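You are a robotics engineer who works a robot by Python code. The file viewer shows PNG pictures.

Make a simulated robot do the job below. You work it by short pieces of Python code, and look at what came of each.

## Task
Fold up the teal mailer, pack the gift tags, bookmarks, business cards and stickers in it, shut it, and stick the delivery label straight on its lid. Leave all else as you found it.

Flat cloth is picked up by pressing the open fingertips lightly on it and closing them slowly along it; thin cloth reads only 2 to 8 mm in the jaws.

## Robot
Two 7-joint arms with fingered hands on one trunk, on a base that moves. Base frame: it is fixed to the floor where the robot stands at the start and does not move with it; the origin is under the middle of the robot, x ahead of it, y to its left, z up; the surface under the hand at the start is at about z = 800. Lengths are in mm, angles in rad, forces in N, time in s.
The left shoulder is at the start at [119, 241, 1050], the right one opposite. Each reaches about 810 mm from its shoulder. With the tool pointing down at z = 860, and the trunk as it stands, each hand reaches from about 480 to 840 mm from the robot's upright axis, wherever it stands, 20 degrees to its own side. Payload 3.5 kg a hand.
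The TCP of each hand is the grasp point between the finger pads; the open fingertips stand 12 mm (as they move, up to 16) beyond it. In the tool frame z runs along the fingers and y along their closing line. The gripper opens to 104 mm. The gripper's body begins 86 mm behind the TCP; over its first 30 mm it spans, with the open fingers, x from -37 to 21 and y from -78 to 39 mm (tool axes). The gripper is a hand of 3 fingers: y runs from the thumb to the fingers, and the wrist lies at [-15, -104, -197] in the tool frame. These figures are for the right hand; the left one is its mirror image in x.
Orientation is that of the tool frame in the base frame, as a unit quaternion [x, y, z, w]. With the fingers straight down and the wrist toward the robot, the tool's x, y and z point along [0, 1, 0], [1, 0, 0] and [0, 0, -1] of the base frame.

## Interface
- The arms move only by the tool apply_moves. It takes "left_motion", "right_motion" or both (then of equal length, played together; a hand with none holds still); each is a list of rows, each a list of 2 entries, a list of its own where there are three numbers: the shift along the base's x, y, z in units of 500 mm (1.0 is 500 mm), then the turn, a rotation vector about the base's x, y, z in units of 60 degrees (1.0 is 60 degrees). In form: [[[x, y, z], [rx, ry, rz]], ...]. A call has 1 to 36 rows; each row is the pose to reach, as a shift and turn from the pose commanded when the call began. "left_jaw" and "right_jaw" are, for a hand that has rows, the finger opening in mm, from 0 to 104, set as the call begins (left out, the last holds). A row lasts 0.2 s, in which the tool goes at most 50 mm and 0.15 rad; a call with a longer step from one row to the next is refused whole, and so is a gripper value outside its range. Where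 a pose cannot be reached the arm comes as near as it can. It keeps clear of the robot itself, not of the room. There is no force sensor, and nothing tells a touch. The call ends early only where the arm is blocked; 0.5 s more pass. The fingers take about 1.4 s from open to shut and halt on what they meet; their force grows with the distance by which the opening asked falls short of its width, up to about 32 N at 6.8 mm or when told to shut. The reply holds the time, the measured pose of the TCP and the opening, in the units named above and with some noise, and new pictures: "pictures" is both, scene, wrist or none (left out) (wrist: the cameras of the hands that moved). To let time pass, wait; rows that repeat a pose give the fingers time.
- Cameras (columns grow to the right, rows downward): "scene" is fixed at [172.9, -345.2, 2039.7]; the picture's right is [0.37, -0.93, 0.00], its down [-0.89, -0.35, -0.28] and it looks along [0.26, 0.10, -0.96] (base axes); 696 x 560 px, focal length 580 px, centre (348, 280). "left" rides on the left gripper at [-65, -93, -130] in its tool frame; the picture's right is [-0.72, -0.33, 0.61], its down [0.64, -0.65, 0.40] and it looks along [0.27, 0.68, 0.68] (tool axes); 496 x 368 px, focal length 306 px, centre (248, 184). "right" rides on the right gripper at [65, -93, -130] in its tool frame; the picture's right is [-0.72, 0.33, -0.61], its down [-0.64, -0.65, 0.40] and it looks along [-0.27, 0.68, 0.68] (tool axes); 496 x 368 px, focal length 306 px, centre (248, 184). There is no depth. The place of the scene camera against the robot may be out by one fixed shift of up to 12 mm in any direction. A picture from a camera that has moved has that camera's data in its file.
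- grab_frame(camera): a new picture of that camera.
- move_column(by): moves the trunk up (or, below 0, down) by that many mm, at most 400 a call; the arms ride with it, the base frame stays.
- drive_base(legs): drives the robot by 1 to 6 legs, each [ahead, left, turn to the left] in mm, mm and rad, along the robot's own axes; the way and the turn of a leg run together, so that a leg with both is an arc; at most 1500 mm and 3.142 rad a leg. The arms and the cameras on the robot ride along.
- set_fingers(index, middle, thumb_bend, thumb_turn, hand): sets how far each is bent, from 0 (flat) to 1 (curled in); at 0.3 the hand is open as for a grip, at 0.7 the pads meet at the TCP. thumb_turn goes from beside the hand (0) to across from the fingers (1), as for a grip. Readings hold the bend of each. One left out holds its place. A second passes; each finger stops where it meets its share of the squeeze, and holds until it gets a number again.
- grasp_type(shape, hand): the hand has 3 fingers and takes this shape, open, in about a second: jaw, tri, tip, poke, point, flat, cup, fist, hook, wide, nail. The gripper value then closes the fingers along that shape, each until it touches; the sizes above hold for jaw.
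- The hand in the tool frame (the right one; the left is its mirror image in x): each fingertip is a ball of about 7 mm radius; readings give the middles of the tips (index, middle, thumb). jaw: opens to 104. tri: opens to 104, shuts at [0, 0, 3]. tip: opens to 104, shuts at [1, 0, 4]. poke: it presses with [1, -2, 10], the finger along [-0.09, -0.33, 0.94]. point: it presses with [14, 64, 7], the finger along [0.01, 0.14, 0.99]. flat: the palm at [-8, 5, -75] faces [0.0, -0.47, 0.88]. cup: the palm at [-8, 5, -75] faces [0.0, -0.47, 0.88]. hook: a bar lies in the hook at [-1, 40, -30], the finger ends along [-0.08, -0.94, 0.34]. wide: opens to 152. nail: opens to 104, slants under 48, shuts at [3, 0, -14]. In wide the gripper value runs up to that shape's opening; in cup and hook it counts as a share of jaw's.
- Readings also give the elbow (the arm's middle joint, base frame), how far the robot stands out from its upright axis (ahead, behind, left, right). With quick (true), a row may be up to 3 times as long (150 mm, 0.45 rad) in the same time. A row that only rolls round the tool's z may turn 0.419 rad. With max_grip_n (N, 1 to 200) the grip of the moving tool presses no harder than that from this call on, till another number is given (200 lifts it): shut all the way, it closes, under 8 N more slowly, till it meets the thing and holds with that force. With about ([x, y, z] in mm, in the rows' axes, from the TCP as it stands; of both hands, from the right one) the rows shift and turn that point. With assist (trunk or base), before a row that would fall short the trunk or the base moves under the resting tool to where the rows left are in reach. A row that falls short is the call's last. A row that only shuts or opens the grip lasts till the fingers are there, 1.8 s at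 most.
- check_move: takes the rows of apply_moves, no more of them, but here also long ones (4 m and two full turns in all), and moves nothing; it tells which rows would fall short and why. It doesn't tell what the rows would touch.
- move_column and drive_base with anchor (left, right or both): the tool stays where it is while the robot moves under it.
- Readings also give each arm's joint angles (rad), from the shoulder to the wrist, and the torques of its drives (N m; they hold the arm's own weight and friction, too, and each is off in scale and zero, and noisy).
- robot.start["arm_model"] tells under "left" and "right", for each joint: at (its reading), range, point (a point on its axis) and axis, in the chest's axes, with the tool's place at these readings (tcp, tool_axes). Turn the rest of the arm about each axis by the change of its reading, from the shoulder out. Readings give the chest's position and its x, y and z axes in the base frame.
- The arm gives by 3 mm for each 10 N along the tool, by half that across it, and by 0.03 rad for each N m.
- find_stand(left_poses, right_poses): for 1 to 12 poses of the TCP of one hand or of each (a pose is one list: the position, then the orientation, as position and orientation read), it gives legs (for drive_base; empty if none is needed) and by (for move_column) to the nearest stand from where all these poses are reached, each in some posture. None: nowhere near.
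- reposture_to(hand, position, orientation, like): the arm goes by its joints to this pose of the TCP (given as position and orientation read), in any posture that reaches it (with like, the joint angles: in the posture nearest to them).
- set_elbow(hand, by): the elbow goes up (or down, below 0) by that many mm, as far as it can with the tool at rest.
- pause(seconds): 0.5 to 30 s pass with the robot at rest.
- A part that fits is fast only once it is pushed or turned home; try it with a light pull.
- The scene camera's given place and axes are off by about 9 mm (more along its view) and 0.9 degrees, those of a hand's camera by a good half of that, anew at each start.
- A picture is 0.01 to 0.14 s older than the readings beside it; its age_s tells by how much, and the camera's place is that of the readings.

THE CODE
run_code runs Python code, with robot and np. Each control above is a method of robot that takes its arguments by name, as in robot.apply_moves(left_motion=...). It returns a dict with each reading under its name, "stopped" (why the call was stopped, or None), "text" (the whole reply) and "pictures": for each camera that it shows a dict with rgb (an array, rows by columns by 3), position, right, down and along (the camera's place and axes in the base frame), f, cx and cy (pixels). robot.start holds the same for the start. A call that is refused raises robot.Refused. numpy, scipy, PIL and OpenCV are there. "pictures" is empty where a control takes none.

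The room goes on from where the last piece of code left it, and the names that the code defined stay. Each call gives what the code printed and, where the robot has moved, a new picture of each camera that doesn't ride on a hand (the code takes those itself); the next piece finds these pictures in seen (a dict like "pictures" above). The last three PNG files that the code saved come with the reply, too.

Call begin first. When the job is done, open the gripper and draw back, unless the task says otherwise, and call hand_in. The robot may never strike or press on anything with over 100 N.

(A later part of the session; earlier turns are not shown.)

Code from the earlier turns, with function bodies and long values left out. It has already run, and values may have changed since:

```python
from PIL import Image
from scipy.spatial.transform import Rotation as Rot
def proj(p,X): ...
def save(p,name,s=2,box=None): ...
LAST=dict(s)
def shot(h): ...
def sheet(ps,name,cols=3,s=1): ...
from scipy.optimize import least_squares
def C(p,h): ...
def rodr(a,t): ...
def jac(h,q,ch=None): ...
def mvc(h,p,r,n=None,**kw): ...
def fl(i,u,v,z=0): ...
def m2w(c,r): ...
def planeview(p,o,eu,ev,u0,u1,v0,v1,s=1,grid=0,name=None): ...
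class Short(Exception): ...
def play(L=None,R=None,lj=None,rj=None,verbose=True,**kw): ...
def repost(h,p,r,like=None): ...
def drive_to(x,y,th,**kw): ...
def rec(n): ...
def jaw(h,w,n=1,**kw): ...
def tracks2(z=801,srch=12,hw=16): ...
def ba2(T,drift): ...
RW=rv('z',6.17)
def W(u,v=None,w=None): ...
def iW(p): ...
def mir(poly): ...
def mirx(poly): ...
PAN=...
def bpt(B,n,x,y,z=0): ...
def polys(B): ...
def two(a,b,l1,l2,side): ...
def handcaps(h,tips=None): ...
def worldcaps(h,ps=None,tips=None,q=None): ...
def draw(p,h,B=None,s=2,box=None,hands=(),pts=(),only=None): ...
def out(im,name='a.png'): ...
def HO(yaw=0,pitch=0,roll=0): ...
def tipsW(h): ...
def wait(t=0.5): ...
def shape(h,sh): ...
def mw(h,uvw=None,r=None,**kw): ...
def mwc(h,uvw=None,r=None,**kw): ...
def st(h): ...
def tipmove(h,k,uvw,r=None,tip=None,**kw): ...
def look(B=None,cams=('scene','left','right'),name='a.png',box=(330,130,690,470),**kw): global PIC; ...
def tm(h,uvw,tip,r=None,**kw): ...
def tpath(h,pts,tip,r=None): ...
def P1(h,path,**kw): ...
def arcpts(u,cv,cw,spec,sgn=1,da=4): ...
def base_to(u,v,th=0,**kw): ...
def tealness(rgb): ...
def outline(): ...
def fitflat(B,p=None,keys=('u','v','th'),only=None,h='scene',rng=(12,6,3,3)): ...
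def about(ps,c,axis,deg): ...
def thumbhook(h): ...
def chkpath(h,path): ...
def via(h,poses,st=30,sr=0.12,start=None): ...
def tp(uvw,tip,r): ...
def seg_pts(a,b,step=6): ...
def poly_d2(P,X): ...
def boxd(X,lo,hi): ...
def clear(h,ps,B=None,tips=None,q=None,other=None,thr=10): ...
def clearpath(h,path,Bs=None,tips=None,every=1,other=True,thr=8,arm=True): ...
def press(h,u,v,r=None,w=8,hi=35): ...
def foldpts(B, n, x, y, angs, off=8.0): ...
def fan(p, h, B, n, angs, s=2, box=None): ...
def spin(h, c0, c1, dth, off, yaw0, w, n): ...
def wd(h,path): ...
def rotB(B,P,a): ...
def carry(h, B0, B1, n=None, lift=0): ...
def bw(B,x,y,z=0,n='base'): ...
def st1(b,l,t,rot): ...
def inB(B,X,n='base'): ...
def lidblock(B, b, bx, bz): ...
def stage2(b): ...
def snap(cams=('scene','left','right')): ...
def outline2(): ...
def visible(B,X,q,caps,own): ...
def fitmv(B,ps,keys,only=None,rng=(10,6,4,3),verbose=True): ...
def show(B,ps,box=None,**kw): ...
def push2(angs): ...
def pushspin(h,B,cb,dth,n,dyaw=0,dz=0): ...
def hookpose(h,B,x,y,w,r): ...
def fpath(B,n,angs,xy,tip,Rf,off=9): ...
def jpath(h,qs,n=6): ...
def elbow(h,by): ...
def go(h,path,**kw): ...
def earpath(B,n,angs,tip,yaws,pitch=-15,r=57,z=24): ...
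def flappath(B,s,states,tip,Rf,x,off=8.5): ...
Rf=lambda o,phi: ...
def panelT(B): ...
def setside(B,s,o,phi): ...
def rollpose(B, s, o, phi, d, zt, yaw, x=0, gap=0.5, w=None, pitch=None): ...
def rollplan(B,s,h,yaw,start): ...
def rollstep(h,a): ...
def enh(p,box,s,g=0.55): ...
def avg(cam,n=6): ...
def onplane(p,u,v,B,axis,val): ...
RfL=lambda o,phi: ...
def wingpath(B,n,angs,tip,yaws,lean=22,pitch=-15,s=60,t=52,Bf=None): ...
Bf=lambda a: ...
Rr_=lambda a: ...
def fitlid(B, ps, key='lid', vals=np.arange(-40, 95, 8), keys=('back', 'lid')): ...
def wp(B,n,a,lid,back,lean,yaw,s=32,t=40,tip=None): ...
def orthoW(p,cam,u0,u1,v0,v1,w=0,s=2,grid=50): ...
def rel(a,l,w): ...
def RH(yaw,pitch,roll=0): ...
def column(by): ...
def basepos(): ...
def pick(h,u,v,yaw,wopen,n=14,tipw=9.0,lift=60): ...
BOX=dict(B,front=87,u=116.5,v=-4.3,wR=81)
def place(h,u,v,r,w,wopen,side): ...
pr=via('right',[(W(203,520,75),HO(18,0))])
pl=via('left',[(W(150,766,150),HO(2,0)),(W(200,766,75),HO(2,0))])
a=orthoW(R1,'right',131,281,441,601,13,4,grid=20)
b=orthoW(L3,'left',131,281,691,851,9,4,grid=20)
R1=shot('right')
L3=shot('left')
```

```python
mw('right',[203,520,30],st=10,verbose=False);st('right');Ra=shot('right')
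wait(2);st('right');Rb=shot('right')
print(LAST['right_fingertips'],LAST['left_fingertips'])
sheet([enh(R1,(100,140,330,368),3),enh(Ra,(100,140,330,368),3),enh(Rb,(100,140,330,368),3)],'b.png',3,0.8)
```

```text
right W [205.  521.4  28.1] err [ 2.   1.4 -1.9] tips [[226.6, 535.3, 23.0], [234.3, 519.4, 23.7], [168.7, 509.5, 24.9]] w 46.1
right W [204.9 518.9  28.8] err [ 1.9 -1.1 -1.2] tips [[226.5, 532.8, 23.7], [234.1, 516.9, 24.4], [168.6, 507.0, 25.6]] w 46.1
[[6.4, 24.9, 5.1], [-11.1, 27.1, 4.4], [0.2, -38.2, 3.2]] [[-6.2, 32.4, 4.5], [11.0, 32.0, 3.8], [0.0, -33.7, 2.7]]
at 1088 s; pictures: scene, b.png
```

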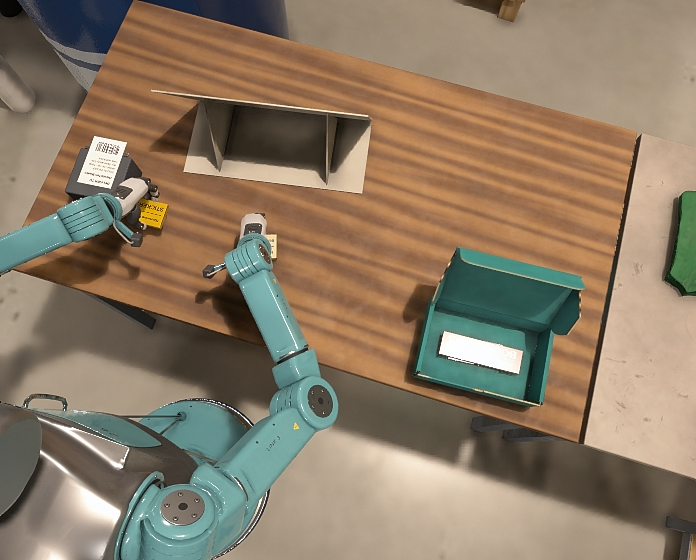

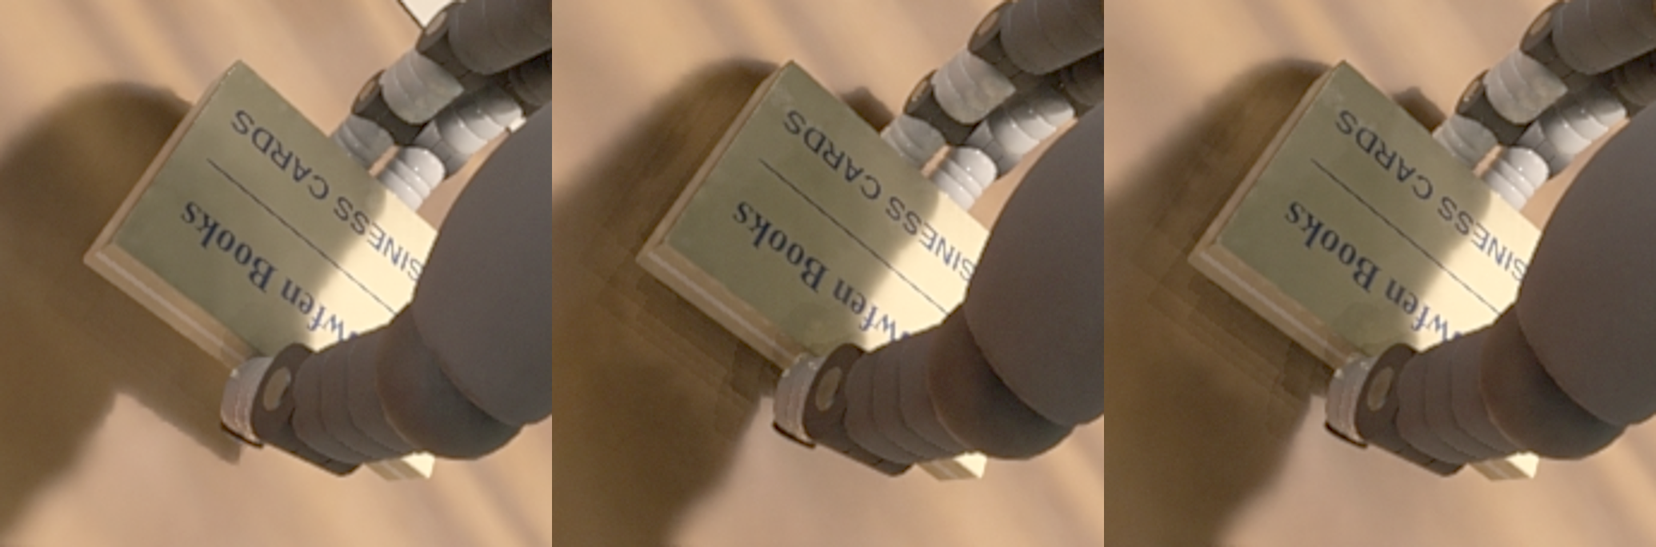

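```python
q=C(Rb,'right');tp_,tr_=Rb['tool']
obsv=np.array([[199.6,165.8],[147.5,241.3],[279.6,330.8],[135,248.3]])
M=np.array([[42.5,27.5,0],[42.5,-27.5,0],[-42.5,-27.5,0],[42.5,-27.5,13]])
def res(x):
    X=tp_+tr_.apply(Rot.from_rotvec(x[3:6]).apply(M*[1,1,x[6]/13])+x[:3]);return np.r_[(proj(q,X)-obsv).ravel(),(x[6]-13)*.3]
r=least_squares(res,[0,-5,0,0,0,0,13]);print(r.x[:3],np.degrees(r.x[3:6]),r.x[6],r.fun.round(1))
CARDT=r.x.copy()
go('right',via('right',[(W(195,510,100),HO(15,0)),(W(90,420,175),HO(6,0))],st=20))
go('left',via('left',[(W(180,766,140),HO(2,0)),(W(100,830,180),HO(-3,0))],st=20))
base_to(-400,20)
st('left');st('right')
```

```text
[-0.7 -0.4  4.1] [-1.7 -2.  -0.8] 15.728979632294834 [-0.6 -0.7 -0.3 -0.7 -0.4  0.4  1.2  1.   0.8]
right [ 364.5 -114.7  975. ] err [ 1.4 -2.3  0. ] roterr [-0.   0.2  0.3] w 46.1
   q [0.806, 0.752, -0.641, 2.239, 0.667, -1.67, 0.789] elbow [-154.7  191.   244.3]
left [329.5 293.2 980.3] err [ 0.5 -3.1  0.3] roterr [-0.2 -0.4 -0.2] w 49.2
   q [0.915, 0.841, -0.775, 2.253, 0.689, -1.646, 0.967] elbow [-129.6 1077.4  271.8]
drive None [-81.5, -572.8, 0.1] [535.0, 240.0, 526.0, 508.0]
base W [-401.5   10.     0. ] -0.44042204869176765
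left W [ 68.7 218.1 179.1] err [0. 0. 0.] tips [[100.9, 210.6, 174.8], [100.9, 227.5, 175.8], [35.1, 219.4, 176.2]] w 49.4
right W [  65.5 -192.1  175. ] err [0. 0. 0.] tips [[90.4, -183.5, 170.6], [92.1, -199.7, 170.5], [27.7, -195.9, 172.1]] w 46.4
at 1097 s; pictures: scene
```

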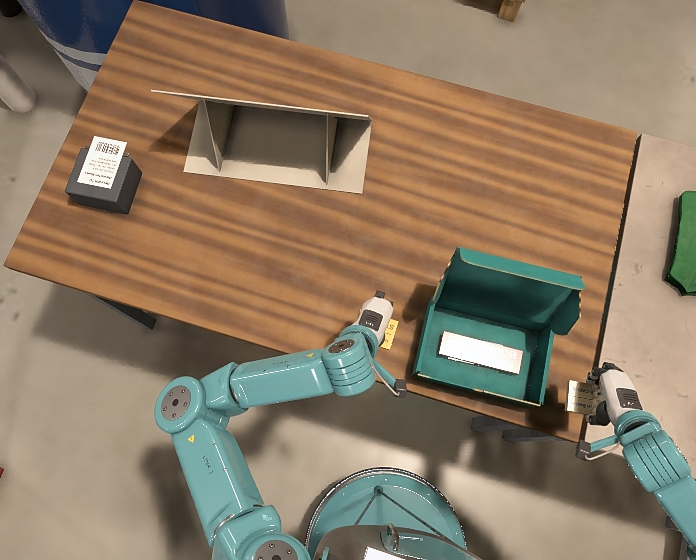

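```python
go('left',via('left',[(W(70,280,175),HO(-3,0))],st=20))
r_=HO(2.5,0)
pth=via('right',[(W(100,-60,160),r_),(W(112,-2,140),r_),(W(120,-2,62),r_)],st=20)
clearpath('right',pth,BOX,tips=LAST['right_fingertips'],thr=20)
go('right',pth);st('right')
R1=avg('right',2);a=orthoW(R1,'right',31,201,-109,111,23,4,grid=20);Image.fromarray(a).save('a.png');save(R1,'b.png',2)
```

```text
left [ 358.9 -253.9  975.6] err [ 0.6 -0.2  0.6] roterr [-0.2 -0.3  0.4] w 49.4
   q [0.812, 1.049, -0.665, 2.229, 0.805, -1.456, 0.86] elbow [-210.7  505.2  295.2]
right clear: {}
right [ 437.7 -528.2  861.2] err [-0.6  0.5 -0.8] roterr [ 0.  -0.2  0.3] w 45.8
   q [0.93, 0.197, -1.114, 1.642, 0.246, -1.504, 1.056] elbow [-114.5 -264.6  210.1]
right W [119.4  -1.4  61.2] err [-0.6  0.6 -0.8] tips [[144.9, 5.2, 56.9], [145.3, -11.0, 56.8], [80.6, -3.3, 58.6]] w 45.8
at 1102 s; pictures: scene, a.png, b.png
```

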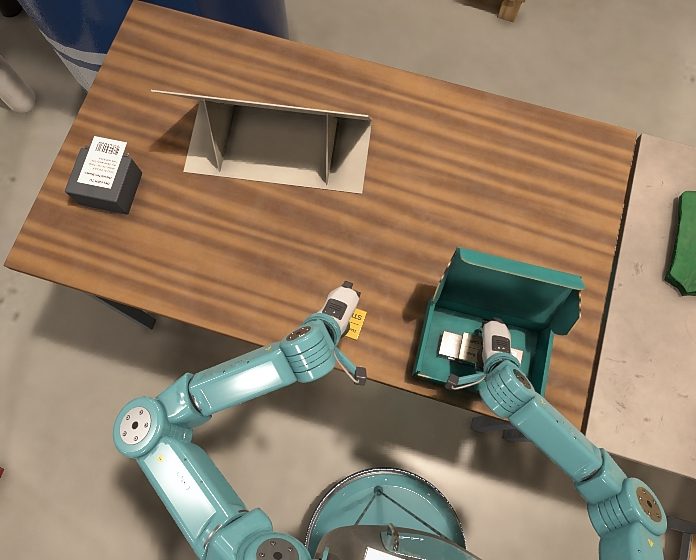

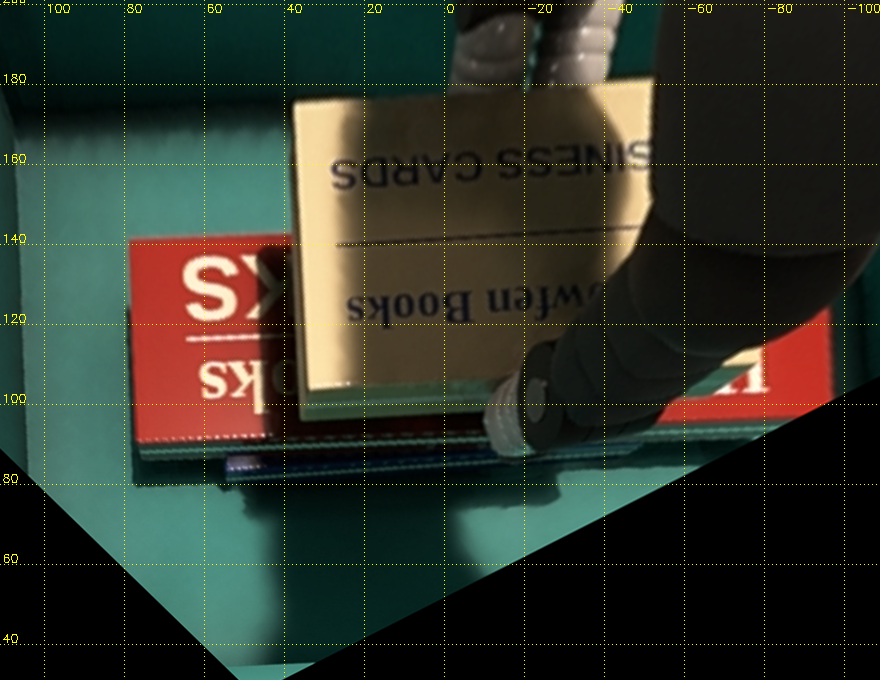

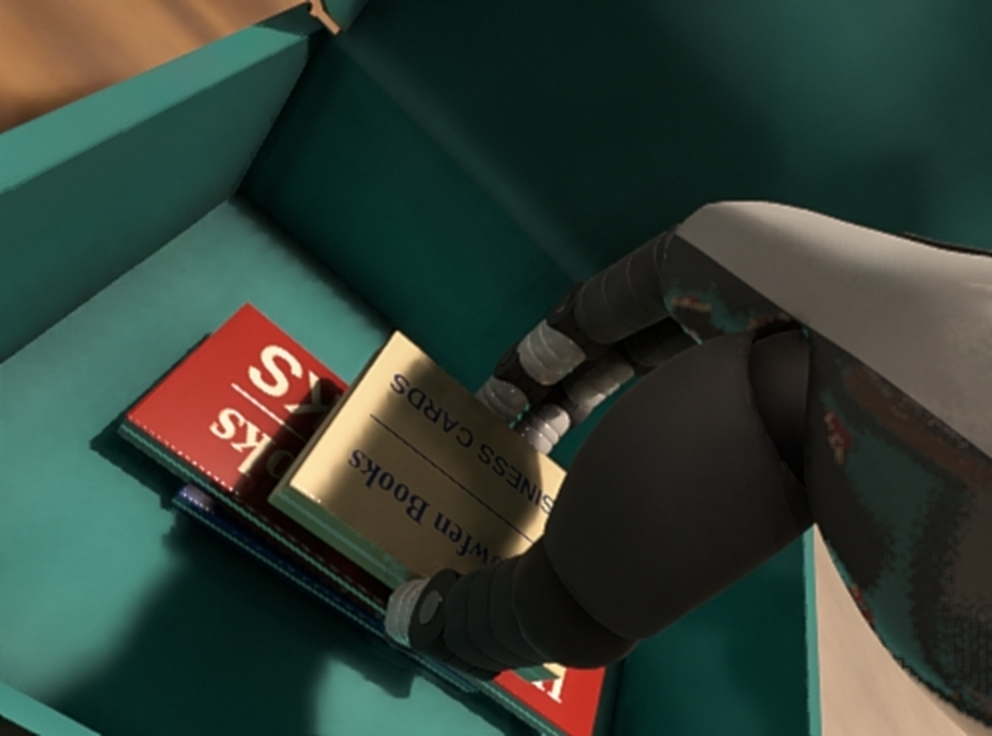

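```python
place('right',123,-2,HO(2.3,0),36,68,-1)
R1=avg('right',2);save(R1,'b.png',2)
a=orthoW(R1,'right',31,201,-109,111,36,4,grid=20);Image.fromarray(a).save('a.png')
```

```text
right [ 439.3 -526.3  848.7] err [-2.   2.1  0.7] roterr [ 0.1 -0.1  0. ] w 45.8
   q [0.915, 0.192, -1.121, 1.606, 0.227, -1.473, 1.063] elbow [-118.8 -264.4  203.1]
right W [125.4  -2.9  37.7] err [1.4 0.5 2.4] tips [[150.0, 3.9, 33.8], [151.2, -12.6, 33.2], [86.6, -4.5, 35.1]] w 46.4
right W [124.2  -2.2  36.3] err [0.1 1.2 1. ] tips [[164.8, 5.5, 31.9], [165.7, -11.8, 32.4], [82.3, -2.3, 33.1]] w 67.7
right [ 411.1 -562.   938.4] err [-0.6 -0.3 -1.6] roterr [ 0.1 -0.1  0. ] w 67.8
   q [0.981, 0.281, -1.018, 1.929, 0.347, -1.763, 1.047] elbow [-104.7 -292.5  225.7]
at 1108 s; pictures: scene, b.png, a.png
```

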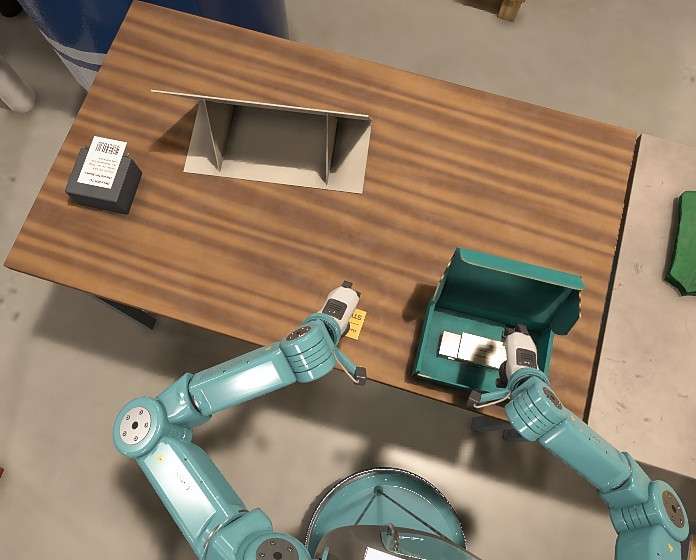

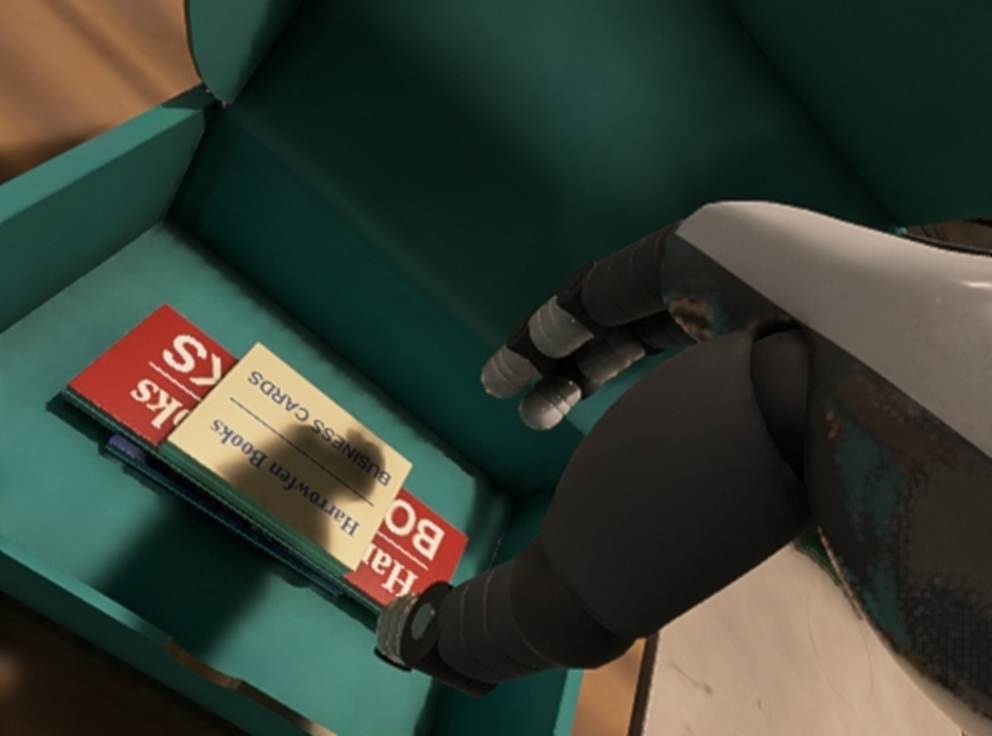

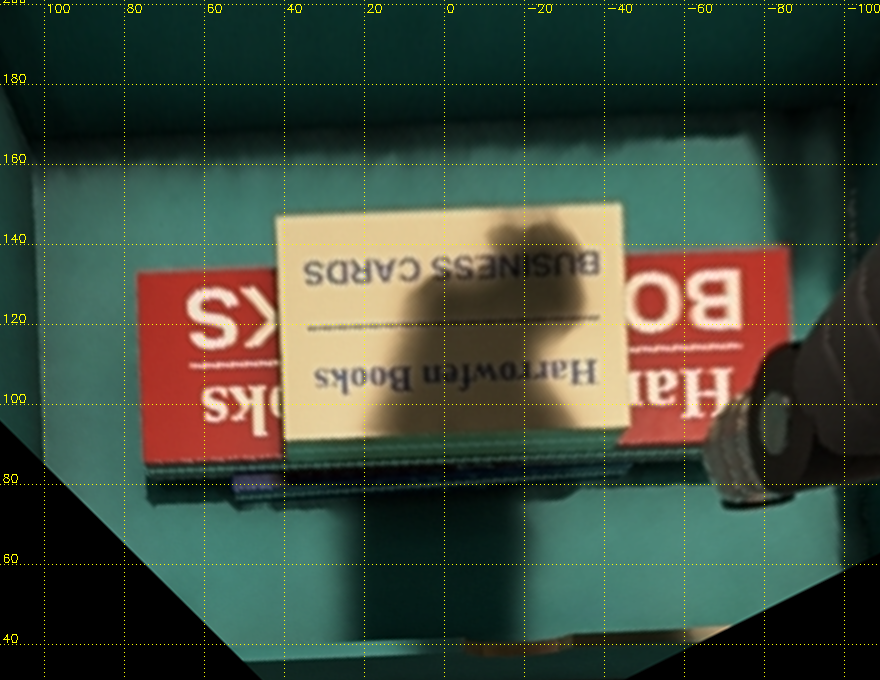

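```python
go('right',via('right',[(W(75,-90,170),HO(3,0)),(W(60,-250,170),HO(5,-5))],st=30))
r_=HO(2.3,0)
pth=via('left',[(W(100,60,160),r_),(W(112,0,140),r_),(W(119,-1,75),r_)],st=20)
clearpath('left',pth,BOX,tips=LAST['left_fingertips'],thr=20)
go('left',pth);st('left')
place('left',119.5,-1.5,r_,51,70,1)
L3=avg('left',2);save(L3,'b.png',2)
```

```text
right [ 404.4 -782.7  969.5] err [-0.9 -1.  -0.5] roterr [ 0.  -0.  -0.1] w 67.8
   q [0.682, 1.037, -0.595, 2.311, 0.695, -1.403, 0.846] elbow [-234.6 -480.7  277. ]
left clear: {'f1-wR': (15.6, 8), 'f1tip-wR': (17.1, 8), 'f0-wR': (18.0, 7), 'f0tip-wR': (19.5, 7)}
left [ 439.1 -530.1  876.2] err [ 1.9 -2.3  1.2] roterr [-0.3 -0.2  0.1] w 49.2
   q [1.042, 0.143, -1.22, 1.59, 0.295, -1.576, 1.241] elbow [-86.8 266.  234.5]
left W [120.6  -3.5  76.2] err [ 1.6 -2.5  1.2] tips [[153.1, -8.4, 72.3], [151.4, 9.3, 72.5], [86.5, -5.8, 73.6]] w 49.2
left [ 439.  -530.1  861.5] err [ 1.2 -1.9 -1.5] roterr [-0.3 -0.2  0.1] w 49.2
   q [1.025, 0.14, -1.23, 1.566, 0.278, -1.545, 1.246] elbow [-92.9 266.3 225. ]
left W [121.2   0.1  53.9] err [2.3 0.4 1.4] tips [[153.7, -4.9, 50.0], [152.0, 12.9, 50.2], [87.1, -2.3, 51.3]] w 49.2
left W [120.3  -0.2  52.9] err [1.4 0.1 0.4] tips [[162.7, -4.3, 48.8], [161.9, 11.8, 48.1], [76.8, -1.9, 49.6]] w 71.0
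left [ 408.1 -501.   939.9] err [ 2.9  0.6 -0.1] roterr [-0.3 -0.2  0.1] w 71.5
   q [1.082, 0.241, -1.138, 1.866, 0.38, -1.787, 1.236] elbow [-82.8 295.6 247.2]
at 1120 s; pictures: scene, b.png
```

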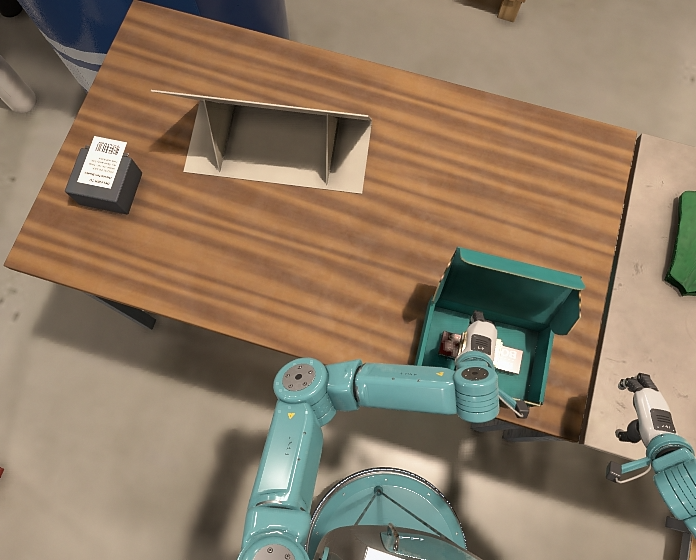

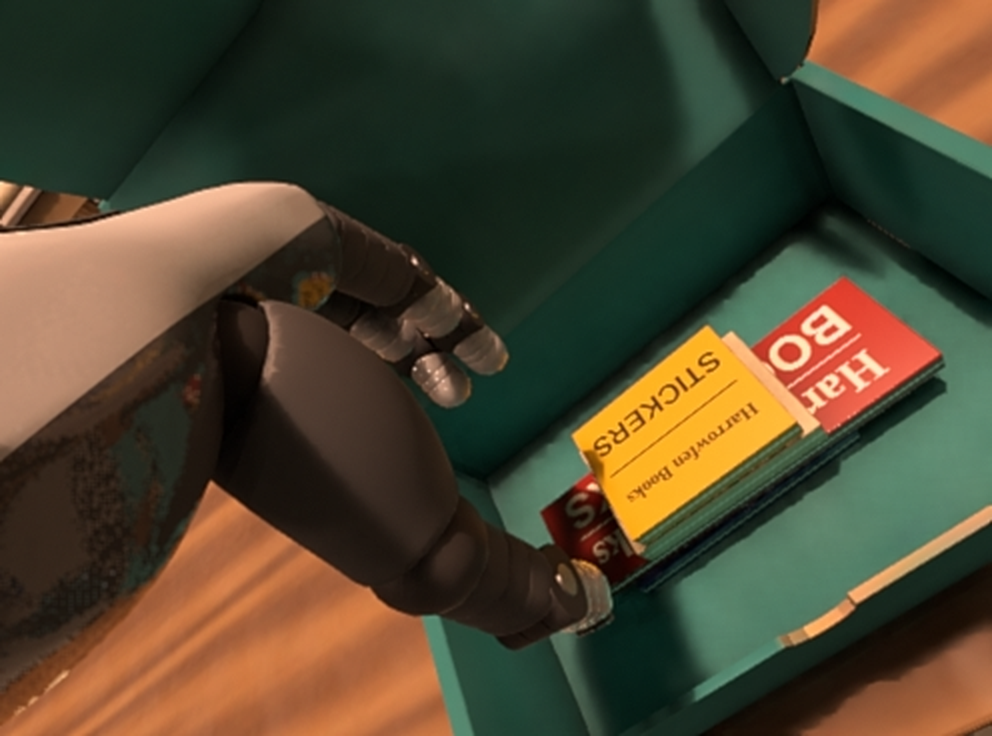

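```python
go('left',via('left',[(W(75,90,170),HO(0,0)),(W(40,230,170),HO(-25,-10))],st=30))
go('right',via('right',[(W(40,-230,170),HO(25,-10))],st=30))
ps=snap();B=fitmv(BOX,ps,('u','v','th','front','back','lid','tuck','wL','wR'),rng=(6,4,3));show(B,ps);print(BOX)
for n in PAN: print(n,PAN[n][0:3],np.array(PAN[n][3]).round(1).tolist())
```

```text
left [ 332.9 -306.8  970.7] err [-0.9 -0.2  0.7] roterr [-0.2  0.1 -0.2] w 71.5
   q [0.78, 1.218, -0.813, 2.382, 0.785, -1.023, 0.721] elbow [-243.8  526.9  321.3]
right [ 383.1 -763.3  969.7] err [-0.2  0.7 -0.3] roterr [ 0.  -0.2  0. ] w 67.8
   q [0.579, 1.204, -0.579, 2.351, 0.848, -1.016, 0.585] elbow [-265.6 -506.7  311.8]
fit {'u': 117.0, 'v': -5.5, 'th': 182.7, 'front': 84.7, 'back': 90.1, 'lid': -21.0, 'tuck': 61.4, 'wL': 84.5, 'wR': 78.6} n [212, 97, 97] med 0.92
{'u': 116.5, 'v': -4.3, 'th': 182.1739825150253, 'w': 1.5, 'rx': 0, 'ry': 0, 'oL': 90, 'sL': 7.180150225450906, 'iL': 20.839580990563334, 'tuck': 61.56931882874649, 'back': 89.48169899720192, 'lid': -20.124198189952, 'front': 87, 'eFR': 90, 'eBR': 90, 'eBL': 90, 'eFL': 90, 'pL': 180, 'oR': 90, 'pR': 180, 'wR': 81, 'wL': 83.19948896102473}
base (None, None, None) [[81, 124], [81, -124], [-81, -124], [-81, 124]]
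front ('base', (81, 0), (1, 0)) [[81, 123], [158, 123], [158, -123], [81, -123]]
back ('base', (-81, 0), (-1, 0)) [[-81, 123], [-158, 123], [-158, -123], [-81, -123]]
eFL ('front', (0, 123), (0, 1)) [[84, 123], [156, 123], [154, 172], [140, 198], [86, 198]]
eFR ('front', (0, -123), (0, -1)) [[84, -123], [156, -123], [154, -172], [140, -198], [86, -198]]
eBL ('back', (0, 123), (0, 1)) [[-84, 123], [-156, 123], [-154, 172], [-140, 198], [-86, 198]]
eBR ('back', (0, -123), (0, -1)) [[-84, -123], [-156, -123], [-154, -172], [-140, -198], [-86, -198]]
lid ('back', (-158, 0), (-1, 0)) [[-158, 116], [-315, 116], [-315, -116], [-158, -116]]
tuck ('lid', (-315, 0), (-1, 0)) [[-315, 110], [-370, 110], [-381, 105], [-386, 94], [-386, -94], [-381, -105], [-370, -110], [-315, -110]]
wL ('lid', (0, 116), (0, 1)) [[-160, 116], [-163, 132], [-176, 152], [-198, 169], [-227, 184], [-283, 184], [-308, 116]]
wR ('lid', (0, -116), (0, -1)) [[-160, -116], [-163, -132], [-176, -152], [-198, -169], [-227, -184], [-283, -184], [-308, -116]]
oL ('base', (0, 126), (0, 1)) [[81, 126], [81, 204], [-81, 204], [-81, 126]]
sL ('oL', (0, 204), (0, 1)) [[78, 204], [78, 210], [-78, 210], [-78, 204]]
iL ('sL', (0, 210), (0, 1)) [[78, 210], [74, 286], [-74, 286], [-78, 210]]
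oR ('base', (0, -126), (0, -1)) [[81, -126], [81, -204], [-81, -204], [-81, -126]]
sR ('oR', (0, -204), (0, -1)) [[78, -204], [78, -210], [-78, -210], [-78, -204]]
iR ('sR', (0, -210), (0, -1)) [[78, -210], [74, -286], [-74, -286], [-78, -210]]
at 1124 s; pictures: scene, a.png, s.png
```

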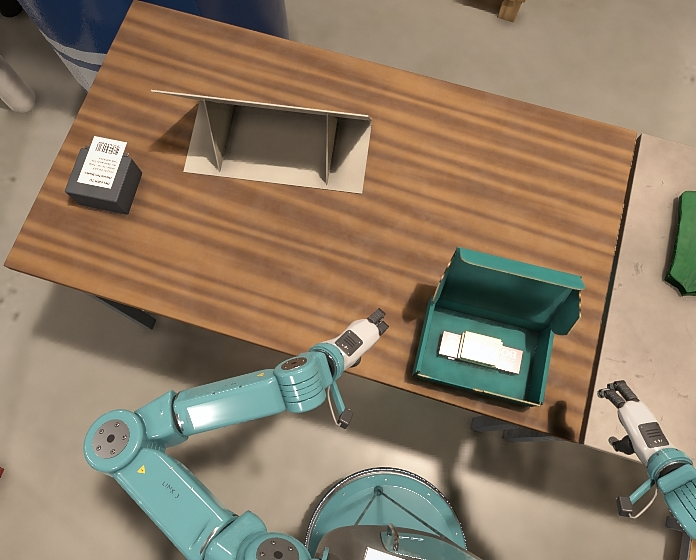

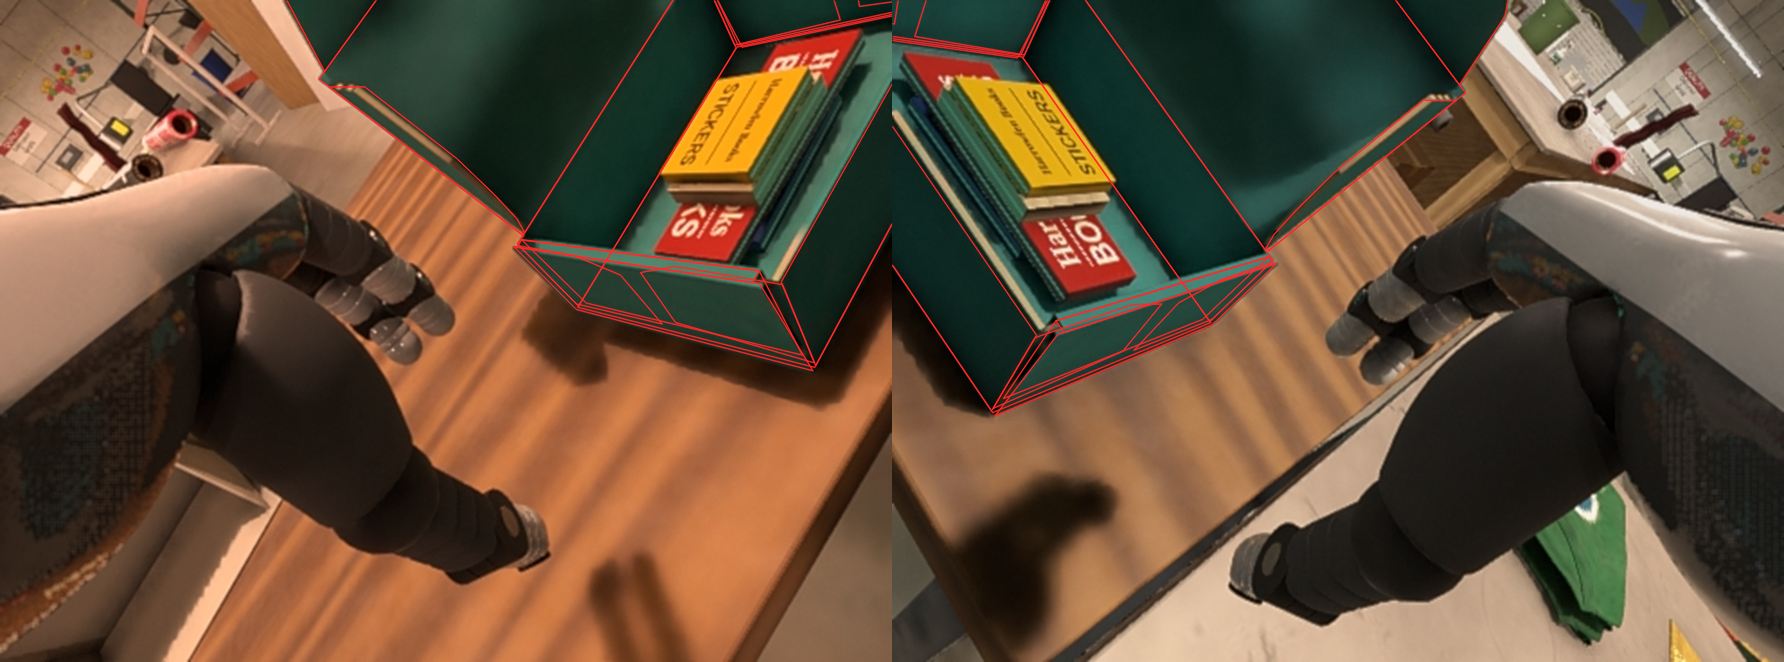

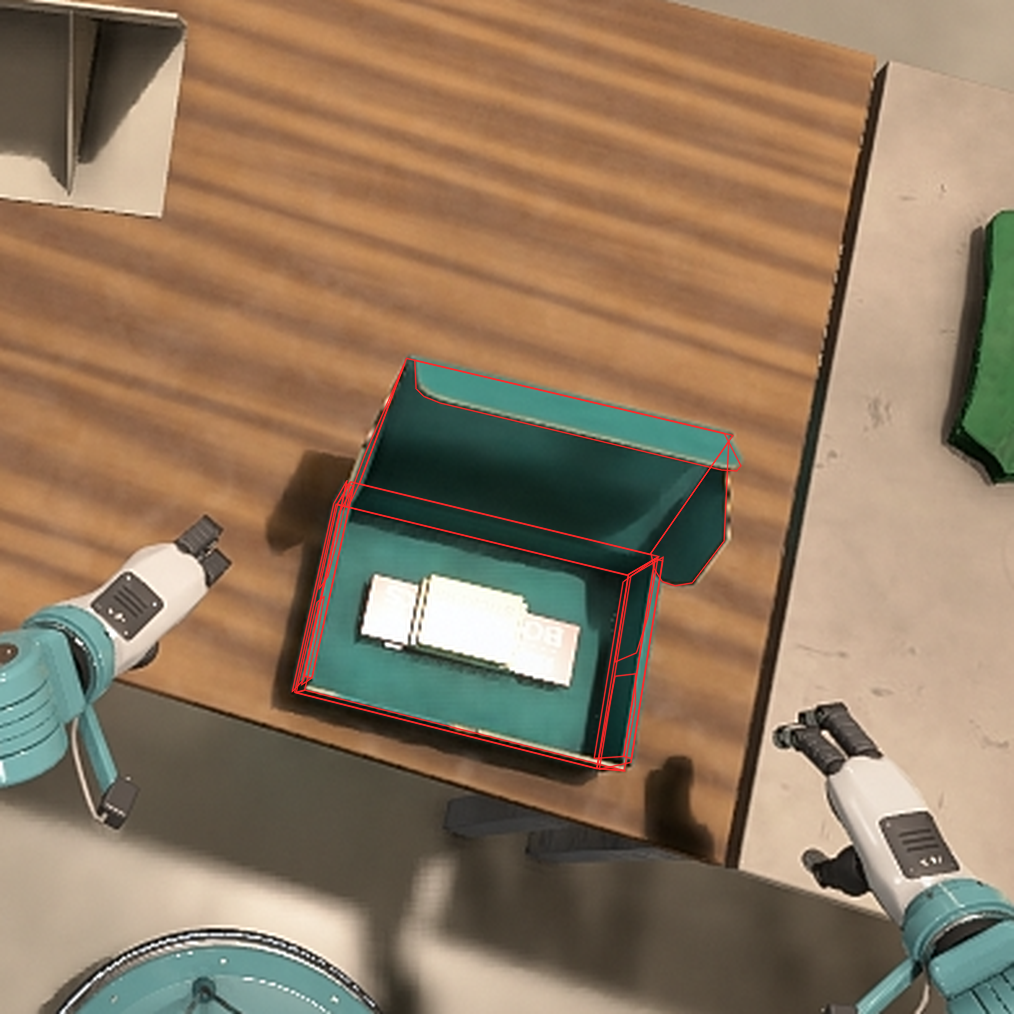

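```python
BOX.update({k:B[k] for k in('u','v','th','lid','tuck','back')});BOX.update(front=85.5,wL=84,wR=80,th=182.5,v=-5)
FJ=np.array([-2.5,59,3.5])
TJ=[[6,59,3],[-11,59,4],[0,-60,2]]
def st1(a):
    B2=dict(BOX);B2['lid']=a;B2['tuck']=61.5+7*np.clip((a+21)/27,0,1)
    s=30-7*(a+21)/71;r_=HO(2.5,np.interp(a,[-21,50],[0,-18]))
    return (bpt(B2,'tuck',-315-s,0,-7.5)-r_.apply(FJ),r_),B2
A=np.arange(-21,52,3.);P_=[st1(a)[0] for a in A];Bs=[st1(a)[1] for a in A]
for a,p_ in list(zip(A,P_))[::4]: print(a,iW(p_[0]))
pre=(P_[0][0]+RW.apply([12,0,14]),P_[0][1])
app=via('right',[(W(60,-120,300),HO(10,-10)),(W(120,0,305),HO(2.5,-3)),(W(195,0,300),HO(2.5,0)),pre],st=30)
print(wd('right',app),wd('right',P_),chkpath('right',app+P_))
clearpath('right',app,BOX,tips=TJ,thr=15);clearpath('right',P_,Bs,tips=TJ,thr=15)
print([j['range'] for j in robot.start['arm_model']['right']['joints']] if 'joints' in robot.start['arm_model']['right'] else robot.start['arm_model']['right'])
```

```text
-21.0 [181.    0.3 256.3]
-9.0 [143.5  -1.3 256.4]
3.0 [106.8  -2.9 248.7]
15.0 [ 72.8  -4.4 234.6]
27.0 [ 42.2  -5.8 214.3]
39.0 [ 15.9  -6.9 188.2]
51.0 [ -5.   -7.8 157.5]
(263, 487) (283, 469) True
right clear: {'f1tip-tuck': (14.2, 11)}
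right clear: {'f1tip-tuck': (-1.2, 5), 'f0tip-tuck': (-0.4, 0)}
{'at': [1.96472, 1.00444, -0.76027, 2.34764, 1.61007, -2.0101, 1.23726], 'range': [[-1.15192, 2.96706], [-0.40143, 2.56563], [-2.56563, 2.56563], [0.03491, 2.51327], [-2.86234, 2.86234], [-2.00713, 2.00713], [-3.00197, 3.00197]], 'point': [[20.0, -173.5, 0.0], [20.0, -240.5, 0.0], [64.8, -316.9, 18.6], [176.9, -484.4, 87.7], [177.8, -418.0, 153.8], [147.0, -256.1, 246.9], [191.0, -256.1, 213.9]], 'axis': [[0.0, -1.0, 0.0], [0.3838, 0.0, -0.9234], [0.4955, -0.8438, 0.2059], [-0.8291, -0.3888, 0.4017], [-0.1628, 0.8553, 0.4919], [0.567, -0.327, 0.7561], [0.8, 0.0001, -0.5999]], 'slides': [False, False, False, False, False, False, False], 'tcp': [302.1, -241.0, 86.4], 'tool_axes': [[-0.0003, 1.0, -0.0003], [0.9606, 0.0004, 0.2779], [0.2779, -0.0002, -0.9606]]}
at 1124 s; pictures: scene
```

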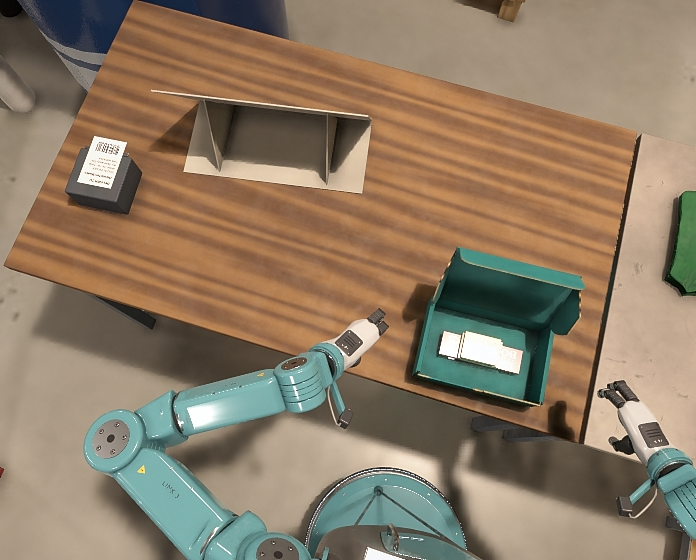

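```python
app=via('right',[(W(60,-120,300),HO(10,-10)),(W(120,0,312),HO(2.5,-3)),(W(195,0,310),HO(2.5,0)),pre],st=30)
go('right',app,rj=104);st('right')
ps=snap();B=fitmv(BOX,ps,('lid','tuck'),rng=(6,4,3));show(B,ps)
```

```text
right [ 511.4 -519.4 1071. ] err [ 0.7 -0.8  0.7] roterr [-0.1 -0.1  0. ] w 96.8
   q [1.611, 0.173, -1.241, 1.398, 0.85, -1.564, 1.052] elbow [ -35.5 -257.3  391.5]
right W [193.7  -0.6 271. ] err [ 0.6 -0.9  0.7] tips [[252.3, 8.2, 267.8], [254.0, -10.0, 267.4], [134.4, -4.2, 268.9]] w 96.8
fit {'lid': -21.8, 'tuck': 60.9} n [159, 93, 41] med 1.23
at 1127 s; pictures: scene, a.png, s.png
```

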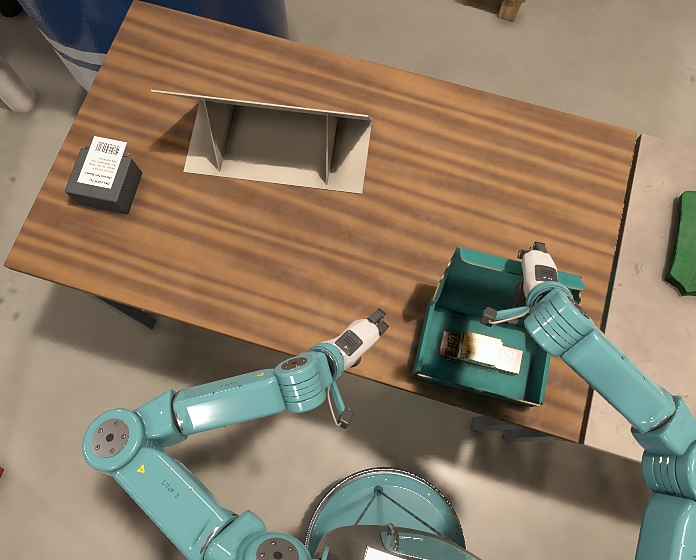

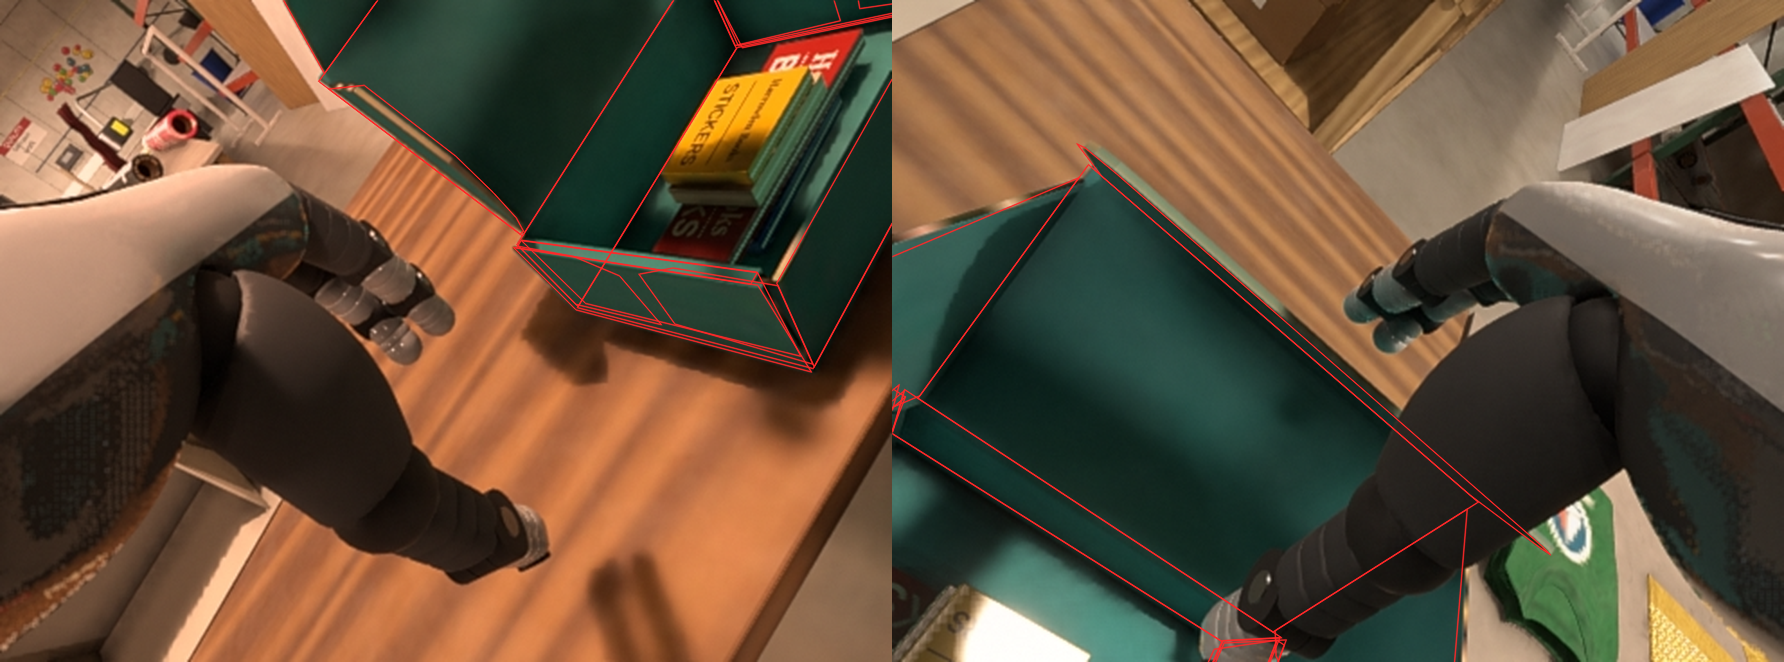

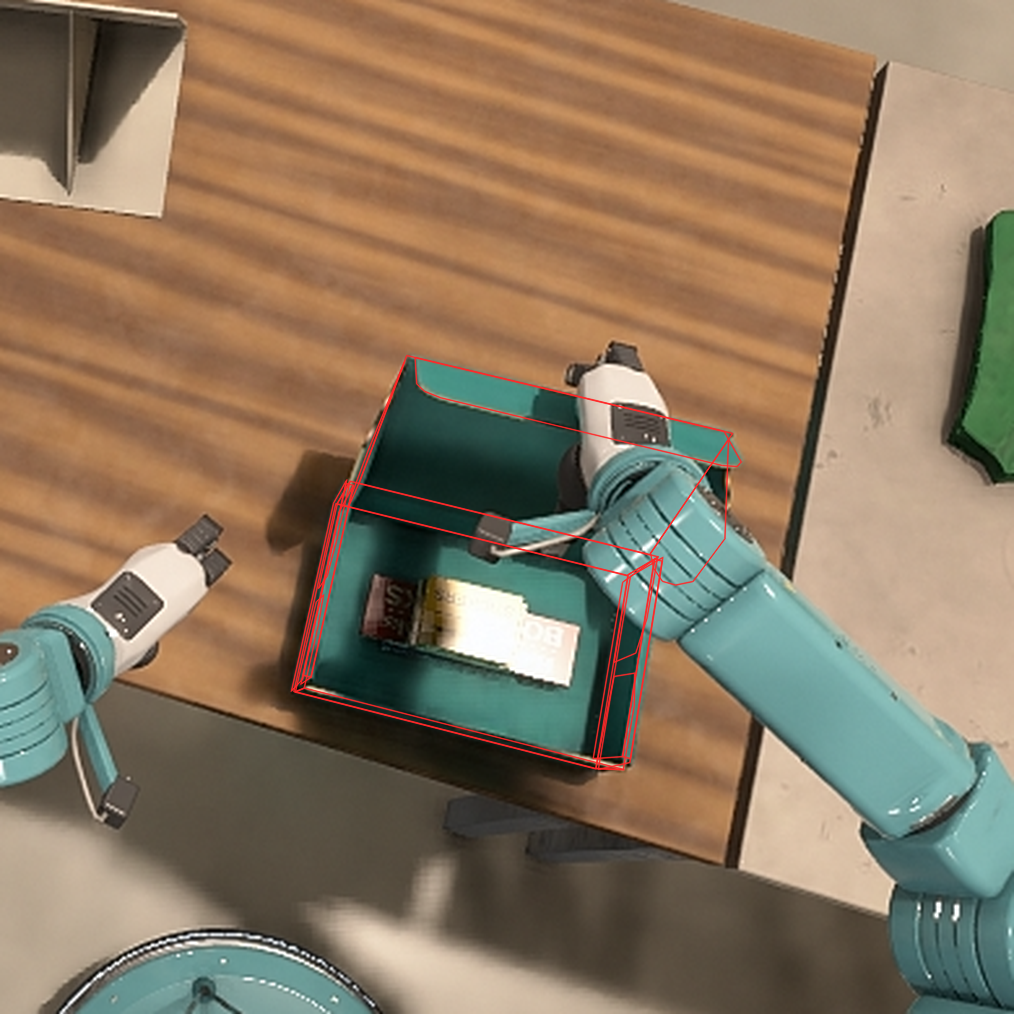

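```python
go('right',via('right',[st1(-21)[0]],st=6)+[st1(a)[0] for a in np.arange(-19,12.1,1.94)]);st('right')
B=st1(12)[1];ps=snap();B=fitmv(B,ps,('u','v','th','lid','tuck','wL','wR'),rng=(8,6,4,3));show(B,ps)
```

```text
right [ 399.  -534.  1040.8] err [-0.6  1.   2.2] roterr [ 0.1 -0.3 -0.2] w 96.3
   q [1.51, 0.311, -1.347, 2.035, 0.67, -1.78, 1.459] elbow [ -48.8 -298.5  360.3]
right W [ 80.3  -3.1 240.8] err [-0.5  1.   2.2] tips [[138.9, 5.6, 246.5], [140.5, -12.7, 246.2], [21.1, -5.2, 230.2]] w 96.3
fit {'u': 120.6, 'v': -7.0, 'th': 183.2, 'lid': 13.2, 'tuck': 67.7, 'wL': 84.1, 'wR': 77.3} n [129, 91, 77] med 1.12
at 1134 s; pictures: scene, a.png, s.png
```

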